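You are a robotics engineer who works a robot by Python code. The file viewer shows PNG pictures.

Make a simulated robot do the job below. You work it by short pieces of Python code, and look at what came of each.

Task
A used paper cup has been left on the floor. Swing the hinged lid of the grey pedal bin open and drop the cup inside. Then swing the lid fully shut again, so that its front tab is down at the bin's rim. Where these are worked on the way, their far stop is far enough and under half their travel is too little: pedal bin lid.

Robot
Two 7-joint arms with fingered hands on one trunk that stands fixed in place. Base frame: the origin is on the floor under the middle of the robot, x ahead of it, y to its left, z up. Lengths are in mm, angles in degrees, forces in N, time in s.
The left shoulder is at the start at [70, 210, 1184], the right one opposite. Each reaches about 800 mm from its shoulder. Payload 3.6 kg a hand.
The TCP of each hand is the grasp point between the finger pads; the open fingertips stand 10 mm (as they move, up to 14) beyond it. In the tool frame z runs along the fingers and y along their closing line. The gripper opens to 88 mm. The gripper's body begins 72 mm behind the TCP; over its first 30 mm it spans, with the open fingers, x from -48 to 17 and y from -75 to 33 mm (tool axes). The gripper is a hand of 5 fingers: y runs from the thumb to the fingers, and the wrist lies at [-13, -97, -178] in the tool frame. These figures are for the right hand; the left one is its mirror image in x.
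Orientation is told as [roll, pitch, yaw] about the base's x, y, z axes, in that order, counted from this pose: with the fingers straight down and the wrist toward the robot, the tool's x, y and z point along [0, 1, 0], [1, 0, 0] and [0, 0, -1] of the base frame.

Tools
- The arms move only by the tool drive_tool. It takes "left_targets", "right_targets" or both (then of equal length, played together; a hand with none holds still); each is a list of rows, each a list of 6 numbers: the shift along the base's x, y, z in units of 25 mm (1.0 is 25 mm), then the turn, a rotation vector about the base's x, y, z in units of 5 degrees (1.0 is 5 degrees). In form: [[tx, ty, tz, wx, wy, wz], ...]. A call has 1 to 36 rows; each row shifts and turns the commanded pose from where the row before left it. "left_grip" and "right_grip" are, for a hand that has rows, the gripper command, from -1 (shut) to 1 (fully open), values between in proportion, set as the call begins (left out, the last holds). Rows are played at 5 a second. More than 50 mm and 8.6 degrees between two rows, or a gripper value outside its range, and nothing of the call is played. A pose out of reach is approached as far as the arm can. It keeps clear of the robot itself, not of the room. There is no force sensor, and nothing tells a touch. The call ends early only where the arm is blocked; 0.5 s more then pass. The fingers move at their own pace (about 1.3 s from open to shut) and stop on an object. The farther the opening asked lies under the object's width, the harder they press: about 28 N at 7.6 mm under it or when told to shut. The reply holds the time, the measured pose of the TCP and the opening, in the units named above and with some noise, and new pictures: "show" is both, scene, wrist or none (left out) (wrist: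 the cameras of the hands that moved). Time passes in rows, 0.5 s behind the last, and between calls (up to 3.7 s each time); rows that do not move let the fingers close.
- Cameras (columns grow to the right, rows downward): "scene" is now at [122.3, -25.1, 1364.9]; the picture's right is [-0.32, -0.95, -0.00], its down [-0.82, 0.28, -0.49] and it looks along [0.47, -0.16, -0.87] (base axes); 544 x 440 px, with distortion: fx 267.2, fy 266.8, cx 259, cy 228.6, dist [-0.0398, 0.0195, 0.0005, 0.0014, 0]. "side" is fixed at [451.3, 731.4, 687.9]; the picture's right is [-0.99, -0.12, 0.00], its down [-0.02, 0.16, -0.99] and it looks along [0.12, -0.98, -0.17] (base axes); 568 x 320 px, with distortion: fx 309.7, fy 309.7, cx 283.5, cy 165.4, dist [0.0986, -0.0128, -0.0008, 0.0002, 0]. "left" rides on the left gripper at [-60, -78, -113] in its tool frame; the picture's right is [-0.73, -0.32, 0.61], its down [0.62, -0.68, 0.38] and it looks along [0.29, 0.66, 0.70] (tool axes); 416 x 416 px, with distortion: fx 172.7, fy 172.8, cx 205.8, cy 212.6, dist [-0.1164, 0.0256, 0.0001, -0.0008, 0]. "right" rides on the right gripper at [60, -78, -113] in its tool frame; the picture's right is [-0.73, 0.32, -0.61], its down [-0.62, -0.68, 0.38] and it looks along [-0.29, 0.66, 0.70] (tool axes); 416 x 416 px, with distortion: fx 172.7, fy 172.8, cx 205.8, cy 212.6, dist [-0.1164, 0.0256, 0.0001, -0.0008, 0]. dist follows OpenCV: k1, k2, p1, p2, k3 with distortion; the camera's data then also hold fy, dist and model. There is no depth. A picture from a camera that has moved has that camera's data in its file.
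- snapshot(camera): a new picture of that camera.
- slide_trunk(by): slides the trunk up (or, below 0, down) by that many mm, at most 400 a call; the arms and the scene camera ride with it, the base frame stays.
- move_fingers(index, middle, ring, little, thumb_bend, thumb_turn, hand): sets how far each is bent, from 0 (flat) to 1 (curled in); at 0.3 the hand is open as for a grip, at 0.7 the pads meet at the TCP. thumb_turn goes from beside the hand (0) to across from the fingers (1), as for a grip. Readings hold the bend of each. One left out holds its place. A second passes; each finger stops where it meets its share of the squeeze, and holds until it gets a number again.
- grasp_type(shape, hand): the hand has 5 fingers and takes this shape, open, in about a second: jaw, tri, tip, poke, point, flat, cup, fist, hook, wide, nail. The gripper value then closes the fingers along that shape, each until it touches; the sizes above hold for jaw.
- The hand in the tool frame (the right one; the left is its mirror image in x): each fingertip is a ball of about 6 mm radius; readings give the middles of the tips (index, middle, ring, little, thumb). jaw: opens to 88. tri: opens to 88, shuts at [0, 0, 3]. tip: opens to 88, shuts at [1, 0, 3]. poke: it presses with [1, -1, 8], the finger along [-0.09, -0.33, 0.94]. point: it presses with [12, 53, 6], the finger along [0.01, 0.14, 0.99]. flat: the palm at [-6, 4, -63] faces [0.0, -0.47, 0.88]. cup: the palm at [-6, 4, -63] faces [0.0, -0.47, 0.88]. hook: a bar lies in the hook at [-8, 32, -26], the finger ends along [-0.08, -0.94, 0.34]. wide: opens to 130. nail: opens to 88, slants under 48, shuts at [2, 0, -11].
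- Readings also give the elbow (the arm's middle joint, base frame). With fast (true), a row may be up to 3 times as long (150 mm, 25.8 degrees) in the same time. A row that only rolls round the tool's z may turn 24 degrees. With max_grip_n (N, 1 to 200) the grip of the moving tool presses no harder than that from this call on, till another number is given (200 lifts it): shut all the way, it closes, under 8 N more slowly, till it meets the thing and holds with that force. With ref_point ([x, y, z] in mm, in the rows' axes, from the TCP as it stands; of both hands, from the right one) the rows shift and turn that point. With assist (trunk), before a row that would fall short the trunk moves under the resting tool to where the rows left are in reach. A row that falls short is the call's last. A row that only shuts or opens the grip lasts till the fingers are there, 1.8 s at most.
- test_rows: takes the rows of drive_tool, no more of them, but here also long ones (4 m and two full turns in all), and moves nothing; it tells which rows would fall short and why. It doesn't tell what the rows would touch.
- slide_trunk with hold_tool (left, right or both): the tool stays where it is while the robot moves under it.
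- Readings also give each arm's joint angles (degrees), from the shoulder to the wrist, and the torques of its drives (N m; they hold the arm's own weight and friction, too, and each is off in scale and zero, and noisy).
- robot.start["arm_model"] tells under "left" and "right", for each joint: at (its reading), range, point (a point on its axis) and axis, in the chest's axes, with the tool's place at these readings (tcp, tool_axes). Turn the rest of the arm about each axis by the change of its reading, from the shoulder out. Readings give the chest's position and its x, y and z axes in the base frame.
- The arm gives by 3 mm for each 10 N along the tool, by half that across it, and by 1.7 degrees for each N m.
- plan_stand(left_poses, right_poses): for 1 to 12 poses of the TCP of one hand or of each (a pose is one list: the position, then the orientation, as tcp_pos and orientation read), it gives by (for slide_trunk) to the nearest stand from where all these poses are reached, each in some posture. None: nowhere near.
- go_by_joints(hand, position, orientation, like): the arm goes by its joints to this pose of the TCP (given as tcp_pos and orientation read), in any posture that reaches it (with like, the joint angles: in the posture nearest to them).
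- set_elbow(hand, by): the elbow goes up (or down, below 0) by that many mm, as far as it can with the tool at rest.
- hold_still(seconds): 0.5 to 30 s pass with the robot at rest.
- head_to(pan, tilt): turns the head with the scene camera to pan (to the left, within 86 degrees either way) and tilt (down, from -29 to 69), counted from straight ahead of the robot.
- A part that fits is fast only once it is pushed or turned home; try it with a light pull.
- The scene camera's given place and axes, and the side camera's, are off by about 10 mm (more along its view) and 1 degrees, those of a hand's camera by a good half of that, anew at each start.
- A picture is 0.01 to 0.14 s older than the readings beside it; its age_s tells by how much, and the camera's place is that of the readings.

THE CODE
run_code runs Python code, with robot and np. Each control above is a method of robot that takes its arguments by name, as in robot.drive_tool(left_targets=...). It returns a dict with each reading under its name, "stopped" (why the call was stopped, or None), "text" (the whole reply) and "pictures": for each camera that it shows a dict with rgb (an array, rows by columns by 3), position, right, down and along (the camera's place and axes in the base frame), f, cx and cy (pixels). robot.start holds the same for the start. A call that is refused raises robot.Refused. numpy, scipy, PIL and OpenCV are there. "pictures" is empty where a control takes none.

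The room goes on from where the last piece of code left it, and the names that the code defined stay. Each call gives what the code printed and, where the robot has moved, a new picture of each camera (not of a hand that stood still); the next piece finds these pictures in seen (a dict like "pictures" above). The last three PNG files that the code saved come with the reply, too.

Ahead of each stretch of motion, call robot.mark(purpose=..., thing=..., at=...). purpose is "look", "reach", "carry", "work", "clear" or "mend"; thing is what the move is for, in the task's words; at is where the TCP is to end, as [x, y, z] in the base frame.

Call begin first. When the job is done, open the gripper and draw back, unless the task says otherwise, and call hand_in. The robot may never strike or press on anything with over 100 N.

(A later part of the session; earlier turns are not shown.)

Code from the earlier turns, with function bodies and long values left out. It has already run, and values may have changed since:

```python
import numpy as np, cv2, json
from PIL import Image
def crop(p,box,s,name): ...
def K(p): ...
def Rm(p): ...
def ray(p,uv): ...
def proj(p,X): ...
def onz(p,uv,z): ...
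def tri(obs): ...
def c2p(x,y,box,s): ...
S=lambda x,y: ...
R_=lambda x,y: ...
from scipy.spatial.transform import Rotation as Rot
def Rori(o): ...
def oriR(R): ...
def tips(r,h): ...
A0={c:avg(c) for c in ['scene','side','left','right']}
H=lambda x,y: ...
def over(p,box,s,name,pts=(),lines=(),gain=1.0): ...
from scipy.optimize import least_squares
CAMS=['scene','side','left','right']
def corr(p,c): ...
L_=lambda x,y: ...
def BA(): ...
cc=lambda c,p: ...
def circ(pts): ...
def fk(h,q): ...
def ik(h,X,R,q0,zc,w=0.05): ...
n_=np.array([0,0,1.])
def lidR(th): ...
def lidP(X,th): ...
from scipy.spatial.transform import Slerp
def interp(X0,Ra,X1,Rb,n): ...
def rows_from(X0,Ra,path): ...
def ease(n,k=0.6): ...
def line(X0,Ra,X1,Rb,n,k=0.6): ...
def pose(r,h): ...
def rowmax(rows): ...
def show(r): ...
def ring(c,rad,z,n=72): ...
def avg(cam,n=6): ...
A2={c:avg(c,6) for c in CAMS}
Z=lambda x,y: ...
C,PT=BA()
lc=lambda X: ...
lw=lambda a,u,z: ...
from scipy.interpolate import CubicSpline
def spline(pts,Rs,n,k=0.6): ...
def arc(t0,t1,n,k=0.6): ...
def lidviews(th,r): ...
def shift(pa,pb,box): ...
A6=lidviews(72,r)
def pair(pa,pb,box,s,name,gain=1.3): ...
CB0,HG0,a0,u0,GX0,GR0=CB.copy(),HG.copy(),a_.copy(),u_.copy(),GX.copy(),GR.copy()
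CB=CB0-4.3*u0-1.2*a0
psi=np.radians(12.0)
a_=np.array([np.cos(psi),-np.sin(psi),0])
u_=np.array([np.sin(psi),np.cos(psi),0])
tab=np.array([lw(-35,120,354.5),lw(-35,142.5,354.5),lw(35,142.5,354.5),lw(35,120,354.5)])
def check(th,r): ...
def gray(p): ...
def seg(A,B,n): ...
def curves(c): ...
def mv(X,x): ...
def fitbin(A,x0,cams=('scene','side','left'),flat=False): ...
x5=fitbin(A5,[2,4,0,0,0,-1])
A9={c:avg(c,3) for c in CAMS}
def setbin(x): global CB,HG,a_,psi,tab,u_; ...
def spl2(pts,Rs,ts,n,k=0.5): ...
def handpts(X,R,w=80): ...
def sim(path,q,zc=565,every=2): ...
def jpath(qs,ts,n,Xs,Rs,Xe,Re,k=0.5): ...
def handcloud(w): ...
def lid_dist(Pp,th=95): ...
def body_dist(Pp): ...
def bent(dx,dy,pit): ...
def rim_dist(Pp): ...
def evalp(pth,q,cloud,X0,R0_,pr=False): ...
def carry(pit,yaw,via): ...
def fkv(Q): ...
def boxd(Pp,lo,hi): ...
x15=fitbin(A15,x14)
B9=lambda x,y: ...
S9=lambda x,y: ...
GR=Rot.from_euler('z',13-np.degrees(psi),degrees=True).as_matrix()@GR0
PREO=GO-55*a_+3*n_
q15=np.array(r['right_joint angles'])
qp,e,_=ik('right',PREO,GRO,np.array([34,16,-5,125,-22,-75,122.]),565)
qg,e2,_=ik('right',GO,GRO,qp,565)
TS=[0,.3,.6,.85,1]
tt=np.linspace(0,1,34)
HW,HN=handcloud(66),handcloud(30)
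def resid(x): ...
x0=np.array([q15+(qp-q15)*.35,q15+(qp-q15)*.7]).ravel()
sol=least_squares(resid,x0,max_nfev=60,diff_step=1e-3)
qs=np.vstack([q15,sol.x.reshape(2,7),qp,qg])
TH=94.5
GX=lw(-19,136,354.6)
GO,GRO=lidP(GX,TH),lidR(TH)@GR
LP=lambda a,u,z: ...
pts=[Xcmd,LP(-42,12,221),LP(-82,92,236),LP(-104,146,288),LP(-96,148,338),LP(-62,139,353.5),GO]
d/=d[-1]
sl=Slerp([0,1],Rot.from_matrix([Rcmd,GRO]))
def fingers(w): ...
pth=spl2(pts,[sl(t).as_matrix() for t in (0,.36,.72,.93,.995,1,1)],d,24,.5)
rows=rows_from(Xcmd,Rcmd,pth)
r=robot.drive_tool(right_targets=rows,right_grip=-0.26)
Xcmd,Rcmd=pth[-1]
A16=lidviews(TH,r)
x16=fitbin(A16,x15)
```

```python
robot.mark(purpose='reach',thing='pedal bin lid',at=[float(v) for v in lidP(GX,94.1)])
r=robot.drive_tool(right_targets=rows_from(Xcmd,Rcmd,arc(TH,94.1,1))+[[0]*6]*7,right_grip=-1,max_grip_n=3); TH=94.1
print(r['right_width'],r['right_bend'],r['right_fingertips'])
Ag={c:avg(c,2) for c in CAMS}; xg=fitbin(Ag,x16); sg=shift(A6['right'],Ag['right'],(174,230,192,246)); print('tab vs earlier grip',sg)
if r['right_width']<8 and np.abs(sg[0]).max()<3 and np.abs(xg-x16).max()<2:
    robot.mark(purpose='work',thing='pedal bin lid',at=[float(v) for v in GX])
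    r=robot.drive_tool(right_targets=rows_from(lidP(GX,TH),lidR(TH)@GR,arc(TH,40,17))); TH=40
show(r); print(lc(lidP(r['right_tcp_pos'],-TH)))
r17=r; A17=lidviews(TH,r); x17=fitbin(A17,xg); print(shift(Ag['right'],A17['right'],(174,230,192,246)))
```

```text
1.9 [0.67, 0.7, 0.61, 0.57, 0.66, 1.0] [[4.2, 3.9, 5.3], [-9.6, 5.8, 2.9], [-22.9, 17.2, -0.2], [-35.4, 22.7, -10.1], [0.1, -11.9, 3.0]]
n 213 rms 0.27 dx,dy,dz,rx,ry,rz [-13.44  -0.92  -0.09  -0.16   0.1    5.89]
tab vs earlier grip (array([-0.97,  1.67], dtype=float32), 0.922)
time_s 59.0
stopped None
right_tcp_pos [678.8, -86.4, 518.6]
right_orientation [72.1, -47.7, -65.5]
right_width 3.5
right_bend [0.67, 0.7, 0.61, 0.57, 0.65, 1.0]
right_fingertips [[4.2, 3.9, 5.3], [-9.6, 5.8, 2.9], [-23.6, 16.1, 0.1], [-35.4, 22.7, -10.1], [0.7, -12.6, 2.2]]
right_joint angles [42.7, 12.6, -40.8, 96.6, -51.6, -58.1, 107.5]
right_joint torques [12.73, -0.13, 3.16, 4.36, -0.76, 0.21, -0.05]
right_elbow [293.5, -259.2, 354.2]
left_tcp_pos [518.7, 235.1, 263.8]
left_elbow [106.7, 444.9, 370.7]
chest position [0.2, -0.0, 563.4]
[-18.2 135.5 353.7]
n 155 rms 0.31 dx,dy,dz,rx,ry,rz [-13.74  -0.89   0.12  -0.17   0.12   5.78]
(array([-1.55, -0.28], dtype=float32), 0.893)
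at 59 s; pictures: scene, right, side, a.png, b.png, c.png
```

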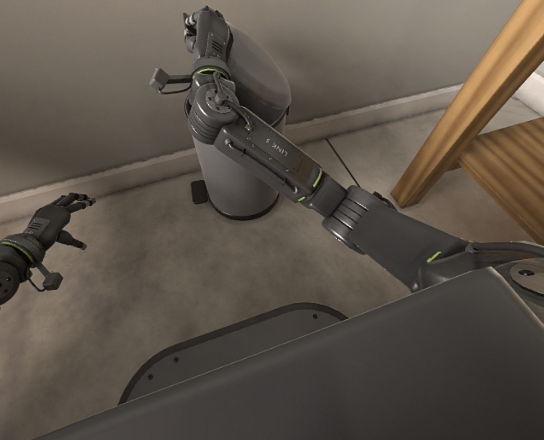

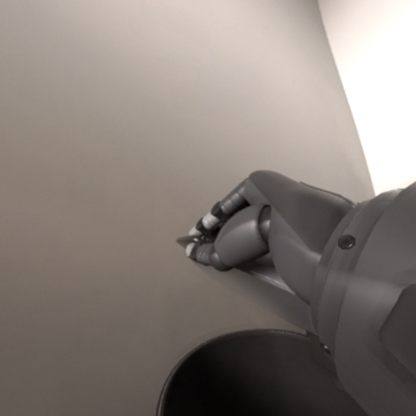

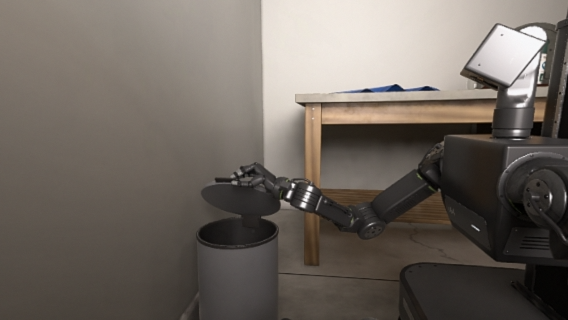

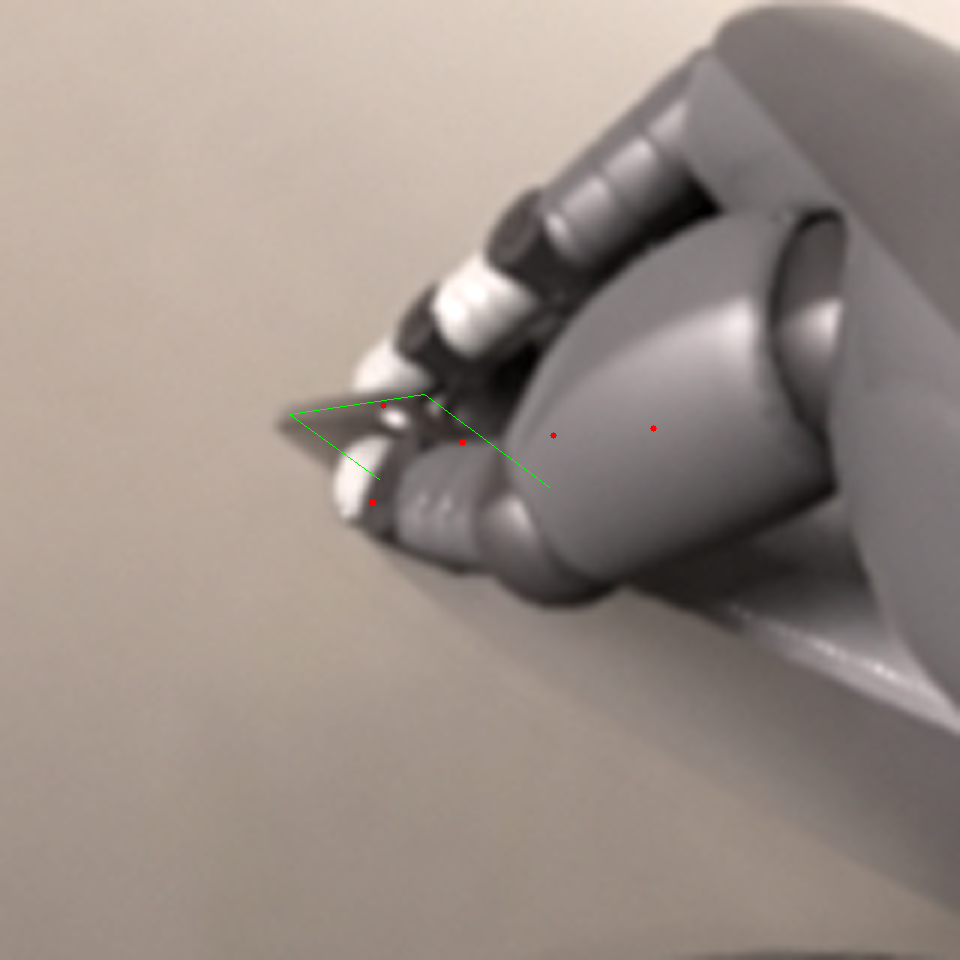

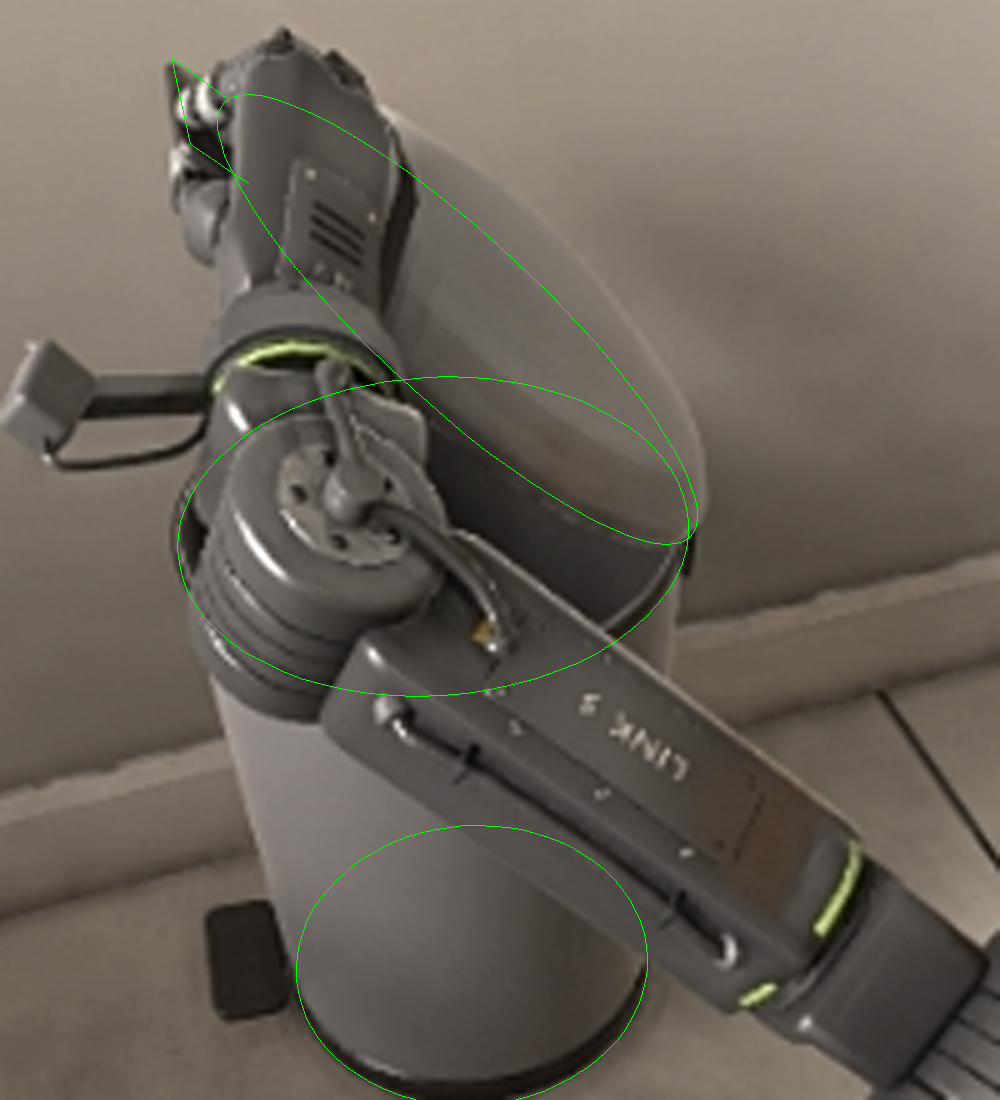

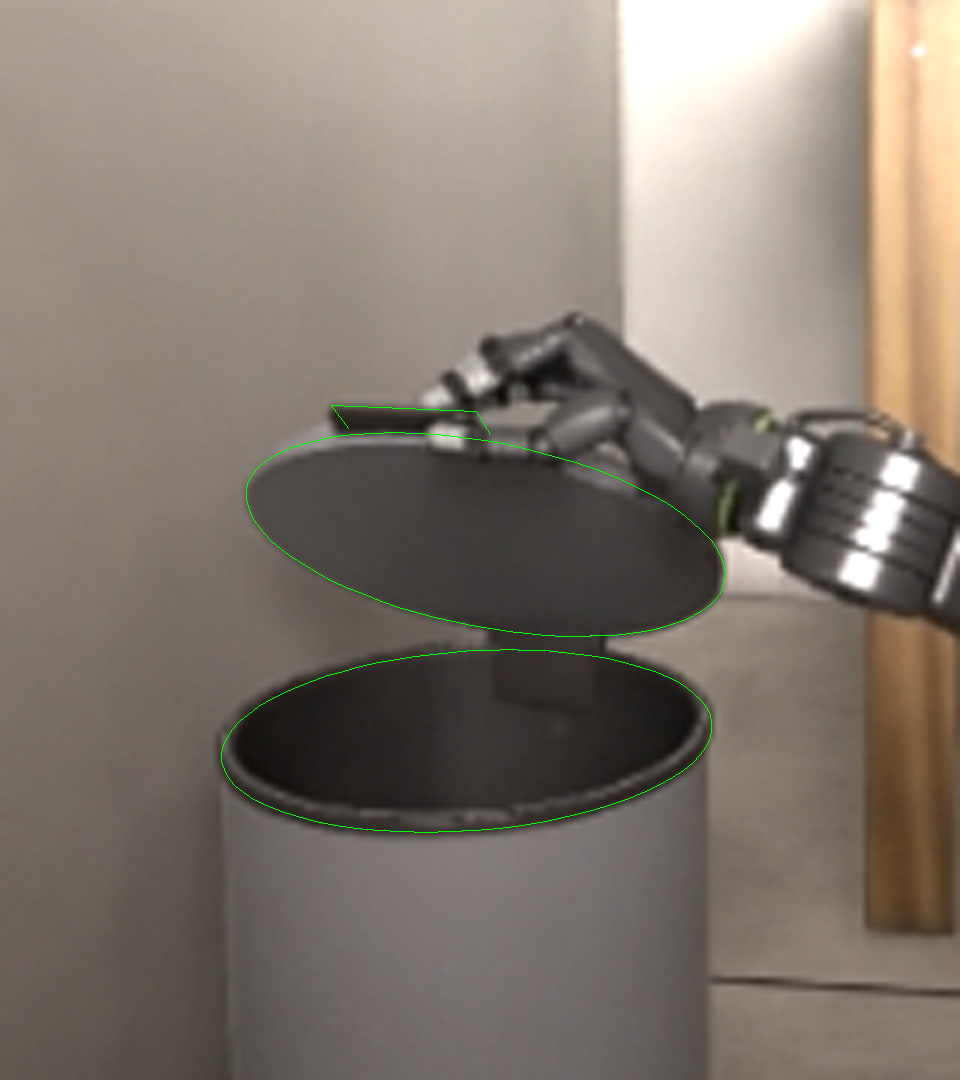

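```python
ths=[38.5,35.5,31.5,27,22.5,18,13.8,10,6.8,4.3,2.4,1.1,0.4,0.1]
pth=[(lidP(GX+0.7*u_*(1-t/40),t),lidR(t)@GR) for t in ths]
rows=rows_from(lidP(GX,TH),lidR(TH)@GR,pth); t=robot.test_rows(right_targets=rows); print(t['text'][:60])
if 'every row is in reach' in t['text']:
    r=robot.drive_tool(right_targets=rows); Xcmd,Rcmd=pth[-1]; TH=0
show(r); print(lc(r['right_tcp_pos']),[lc(x) for x in tips(r,'right')])
r18=r; A18={c:avg(c,4) for c in CAMS}
over(cc('right',A18['right']),(130,170,290,330),6,'a.png',tips(r,'right'),[tab],gain=1.4)
over(cc('left',A18['left']),(180,50,280,150),9,'b.png',tips(r,'right'),[tab],gain=1.2)
over(cc('side',A18['side']),(180,200,290,280),10,'c.png',tips(r,'right'),[tab],gain=1.4)
```

```text
every row is in reach
right fingertips at the last pose, as 
time_s 62.0
stopped None
right_tcp_pos [684.3, -23.5, 356.6]
right_orientation [0.8, -70.2, -1.2]
right_width 2.0
right_bend [0.67, 0.7, 0.61, 0.57, 0.66, 1.0]
right_fingertips [[3.9, 3.6, 4.9], [-9.6, 5.8, 2.9], [-22.9, 15.6, 1.6], [-35.4, 22.7, -10.1], [0.6, -10.8, 3.0]]
right_joint angles [41.1, 11.4, -59.2, 75.6, -71.2, -52.3, 102.7]
right_joint torques [9.87, 0.03, 2.3, 2.67, 0.06, -0.13, -0.09]
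right_elbow [281.2, -248.7, 344.3]
left_tcp_pos [518.5, 235.2, 264.1]
left_elbow [106.5, 445.9, 370.6]
chest position [1.2, 0.4, 565.0]
[-18.7 136.7 356.6] [array([-13.2, 141.1, 358.3]), array([-13.2, 127.5, 361. ]), array([ -9.9, 114.4, 370.6]), array([-17.4, 101.2, 381.2]), array([-19.6, 137.3, 345.4])]
at 62 s; pictures: scene, right, side, a.png, b.png, c.png
```

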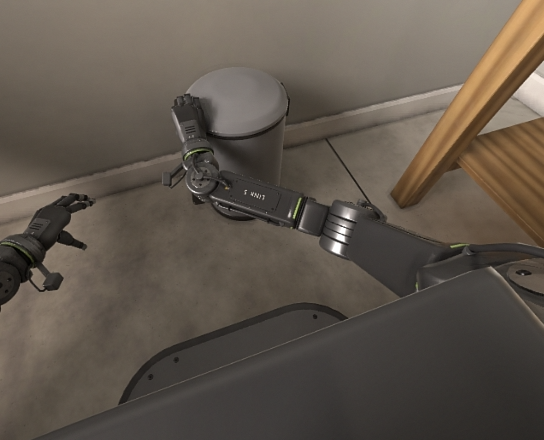

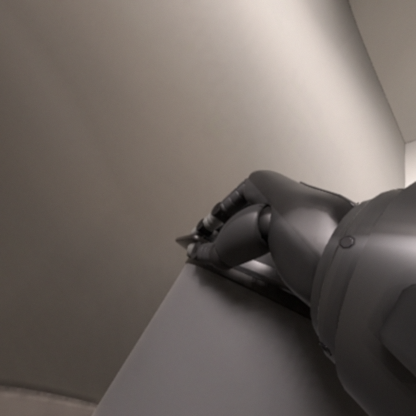

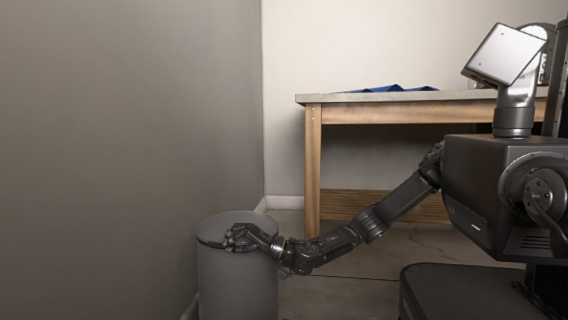

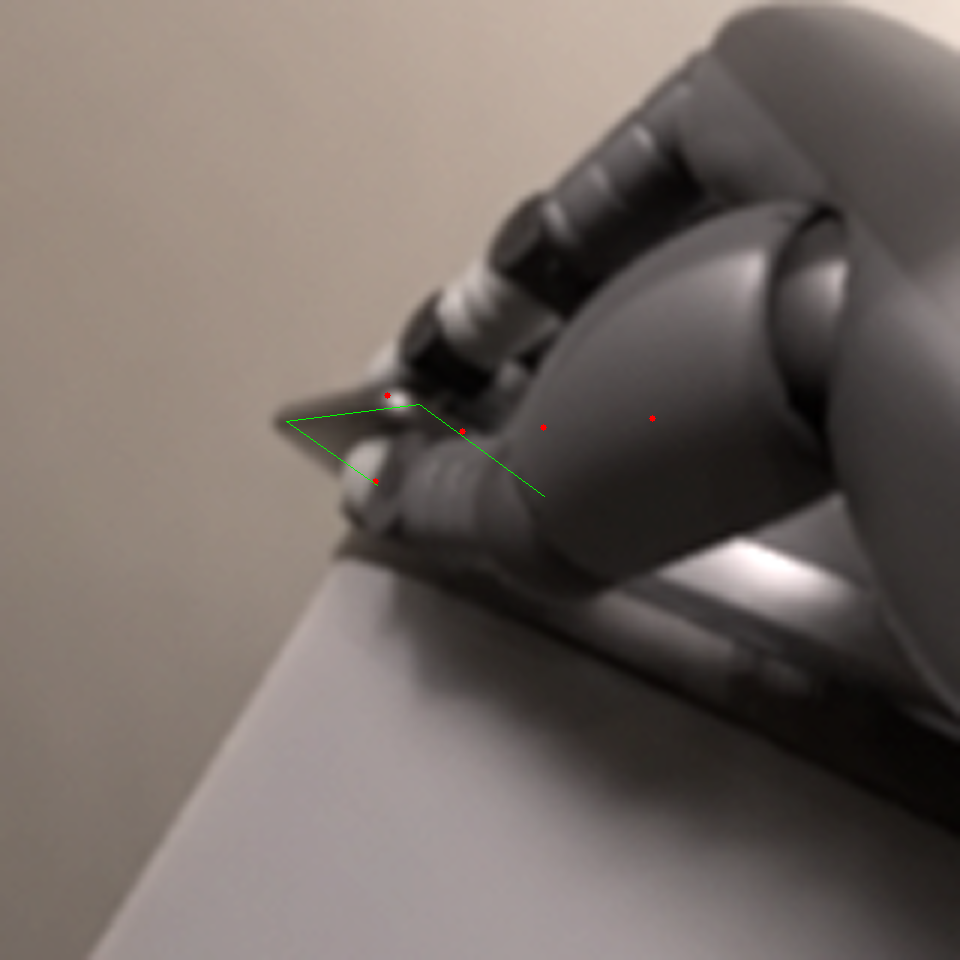

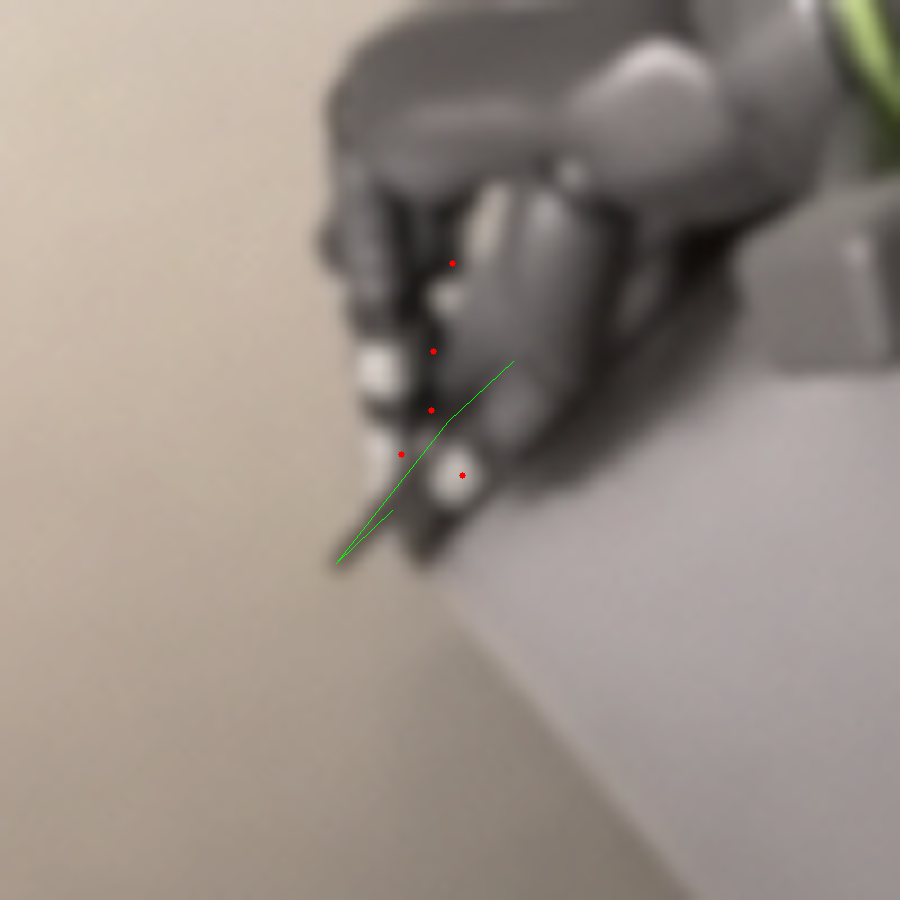

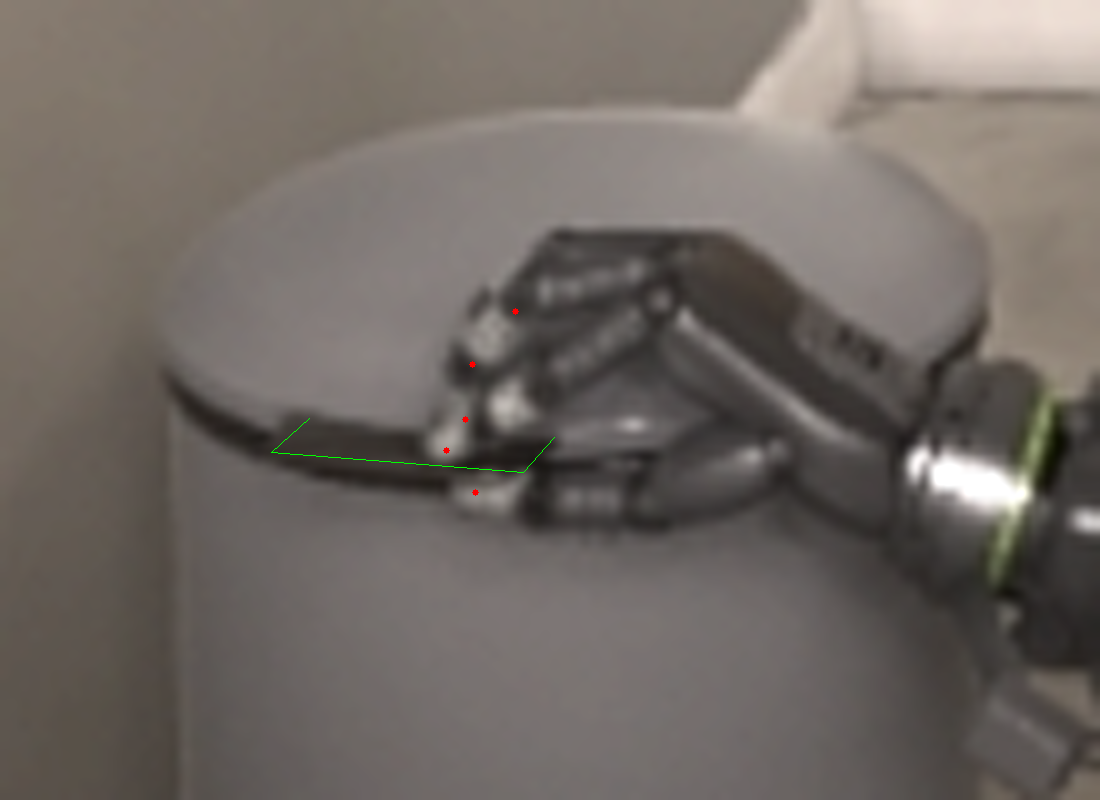

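```python
END=Xcmd-105*a_+55*u_+70*n_
pth=[(Xcmd,Rcmd),(Xcmd-1*a_+1*u_,Rcmd)]+spline([Xcmd-1*a_+1*u_,Xcmd-35*a_+16*u_+2*n_,Xcmd-72*a_+36*u_+24*n_,END],[Rcmd]*4,9,.8)
rows=rows_from(Xcmd,Rcmd,pth); t=robot.test_rows(right_targets=rows); print(t['text'][:200],rowmax(rows))
if 'every row is in reach' in t['text']:
    robot.mark(purpose='clear',thing='pedal bin lid',at=[float(v) for v in END])
    r=robot.drive_tool(right_targets=rows,right_grip=0.4); Xcmd,Rcmd=pth[-1]
show(r)
A19={c:avg(c,4) for c in CAMS}
a=over(cc('side',A0['side']),(180,200,290,270),7,None,[PT['t1'],PT['t2']],gain=1.4); b=over(cc('side',A19['side']),(180,200,290,270),7,None,[lw(-32,142.4,354.4),lw(33,142.4,354.4)],gain=1.4)
Image.fromarray(np.vstack([a,b])).save('a.png')
a=over(cc('left',A2['left']),(200,10,400,230),3,None,[PT['t2']],gain=1.2); b=over(cc('left',A19['left']),(200,10,400,230),3,None,[lw(33,142.4,354.4)],gain=1.2)
Image.fromarray(np.hstack([a,b])).save('b.png')
over(cc('scene',A19['scene']),(160,50,310,230),5,'c.png',[],[tab],gain=1.2)
xe=fitbin(A19,x17,flat=True); print('bin shift from start',(xe-x5).round(1))
```

```text
every row is in reach
right fingertips at the last pose, as now bent (base frame): [[590.0, 45.0, 427.0], [590.0, 32.0, 430.0], [591.0, 18.0, 440.0], [583.0, 6.0, 450.0], [584.0, 41.0, 414.0]] (np.float64(22.7), np.float64(0.0))
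time_s 66.1
stopped None
right_tcp_pos [584.8, 41.2, 425.9]
right_orientation [0.6, -69.9, -1.3]
right_width 92.1
right_bend [0.3, 0.29, 0.28, 0.3, 0.36, 0.97]
right_fingertips [[4.6, 50.6, 0.5], [-8.7, 51.4, 3.1], [-22.2, 52.4, 0.6], [-36.4, 48.4, -15.8], [-0.5, -51.3, 1.1]]
right_joint angles [36.0, 7.7, -61.1, 100.1, -63.5, -65.1, 76.7]
right_joint torques [11.57, -2.9, 3.28, 4.67, -0.72, 0.19, -0.06]
right_elbow [261.1, -227.3, 324.1]
left_tcp_pos [518.7, 235.1, 263.8]
left_elbow [106.5, 445.9, 370.6]
chest position [2.3, 0.8, 564.3]
n 58 rms 0.47 dx,dy,dz,rx,ry,rz [-13.89  -0.8    0.01   0.     0.02   5.91]
bin shift from start [-14.8  -5.1  -0.3   0.    0.    7.9]
at 66 s; pictures: scene, right, side, a.png, b.png, c.png
```

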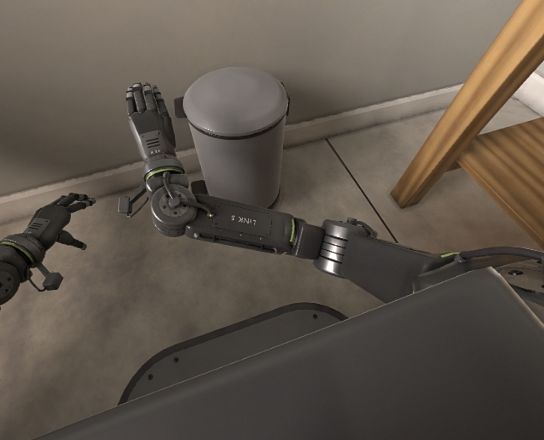

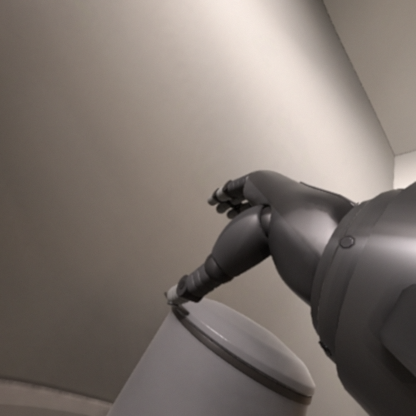

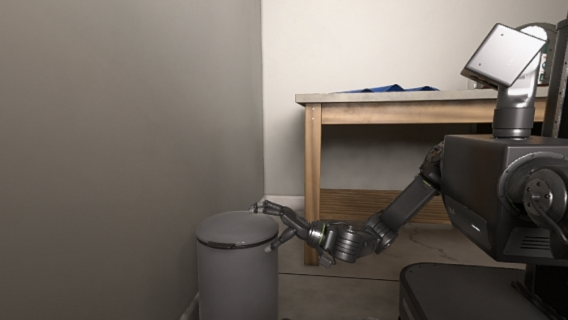

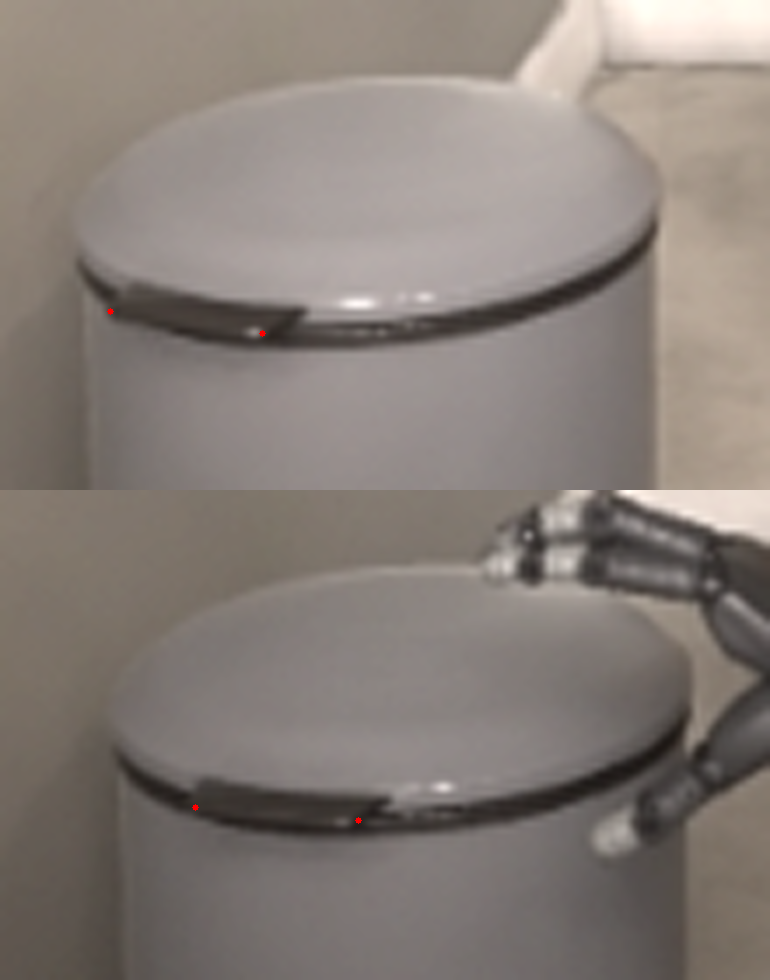

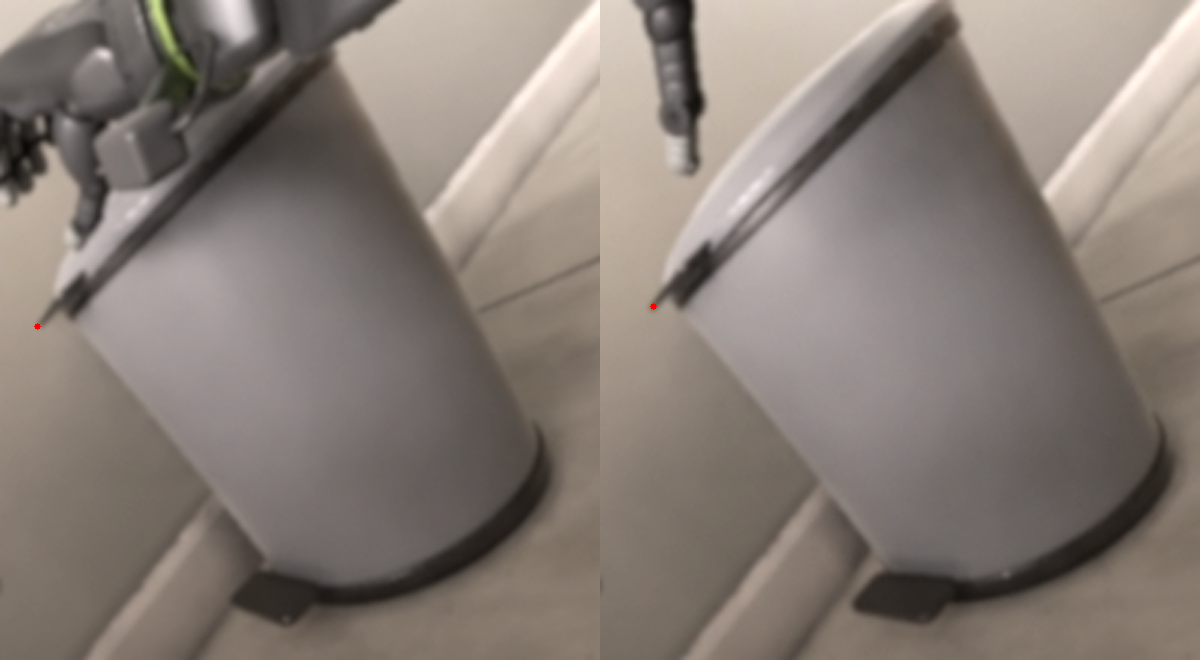

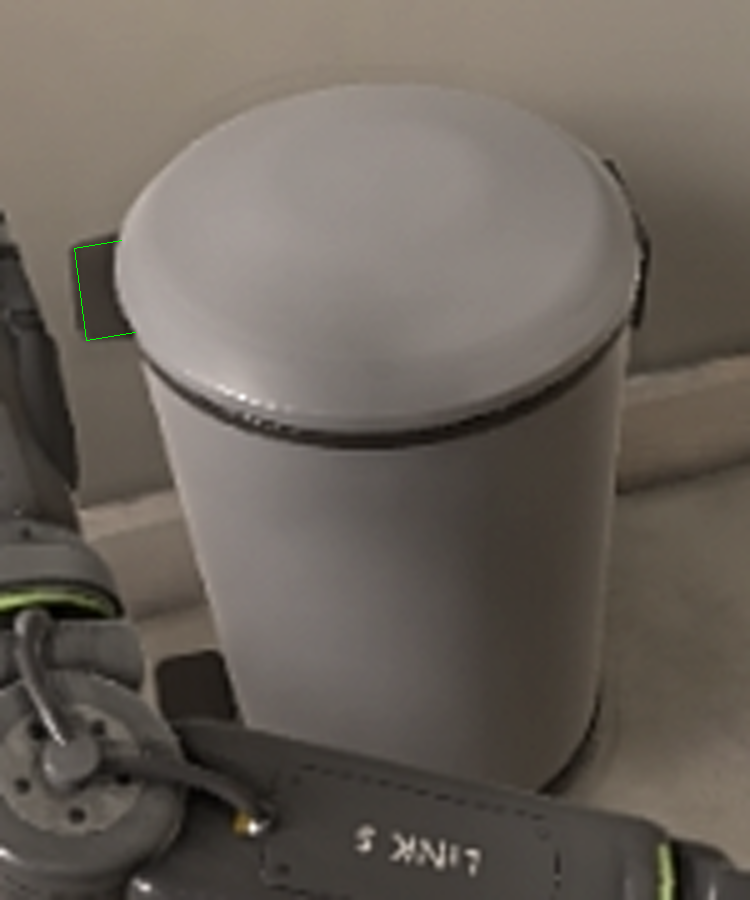

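Request:
hand_in()

```text
Handed in.
```

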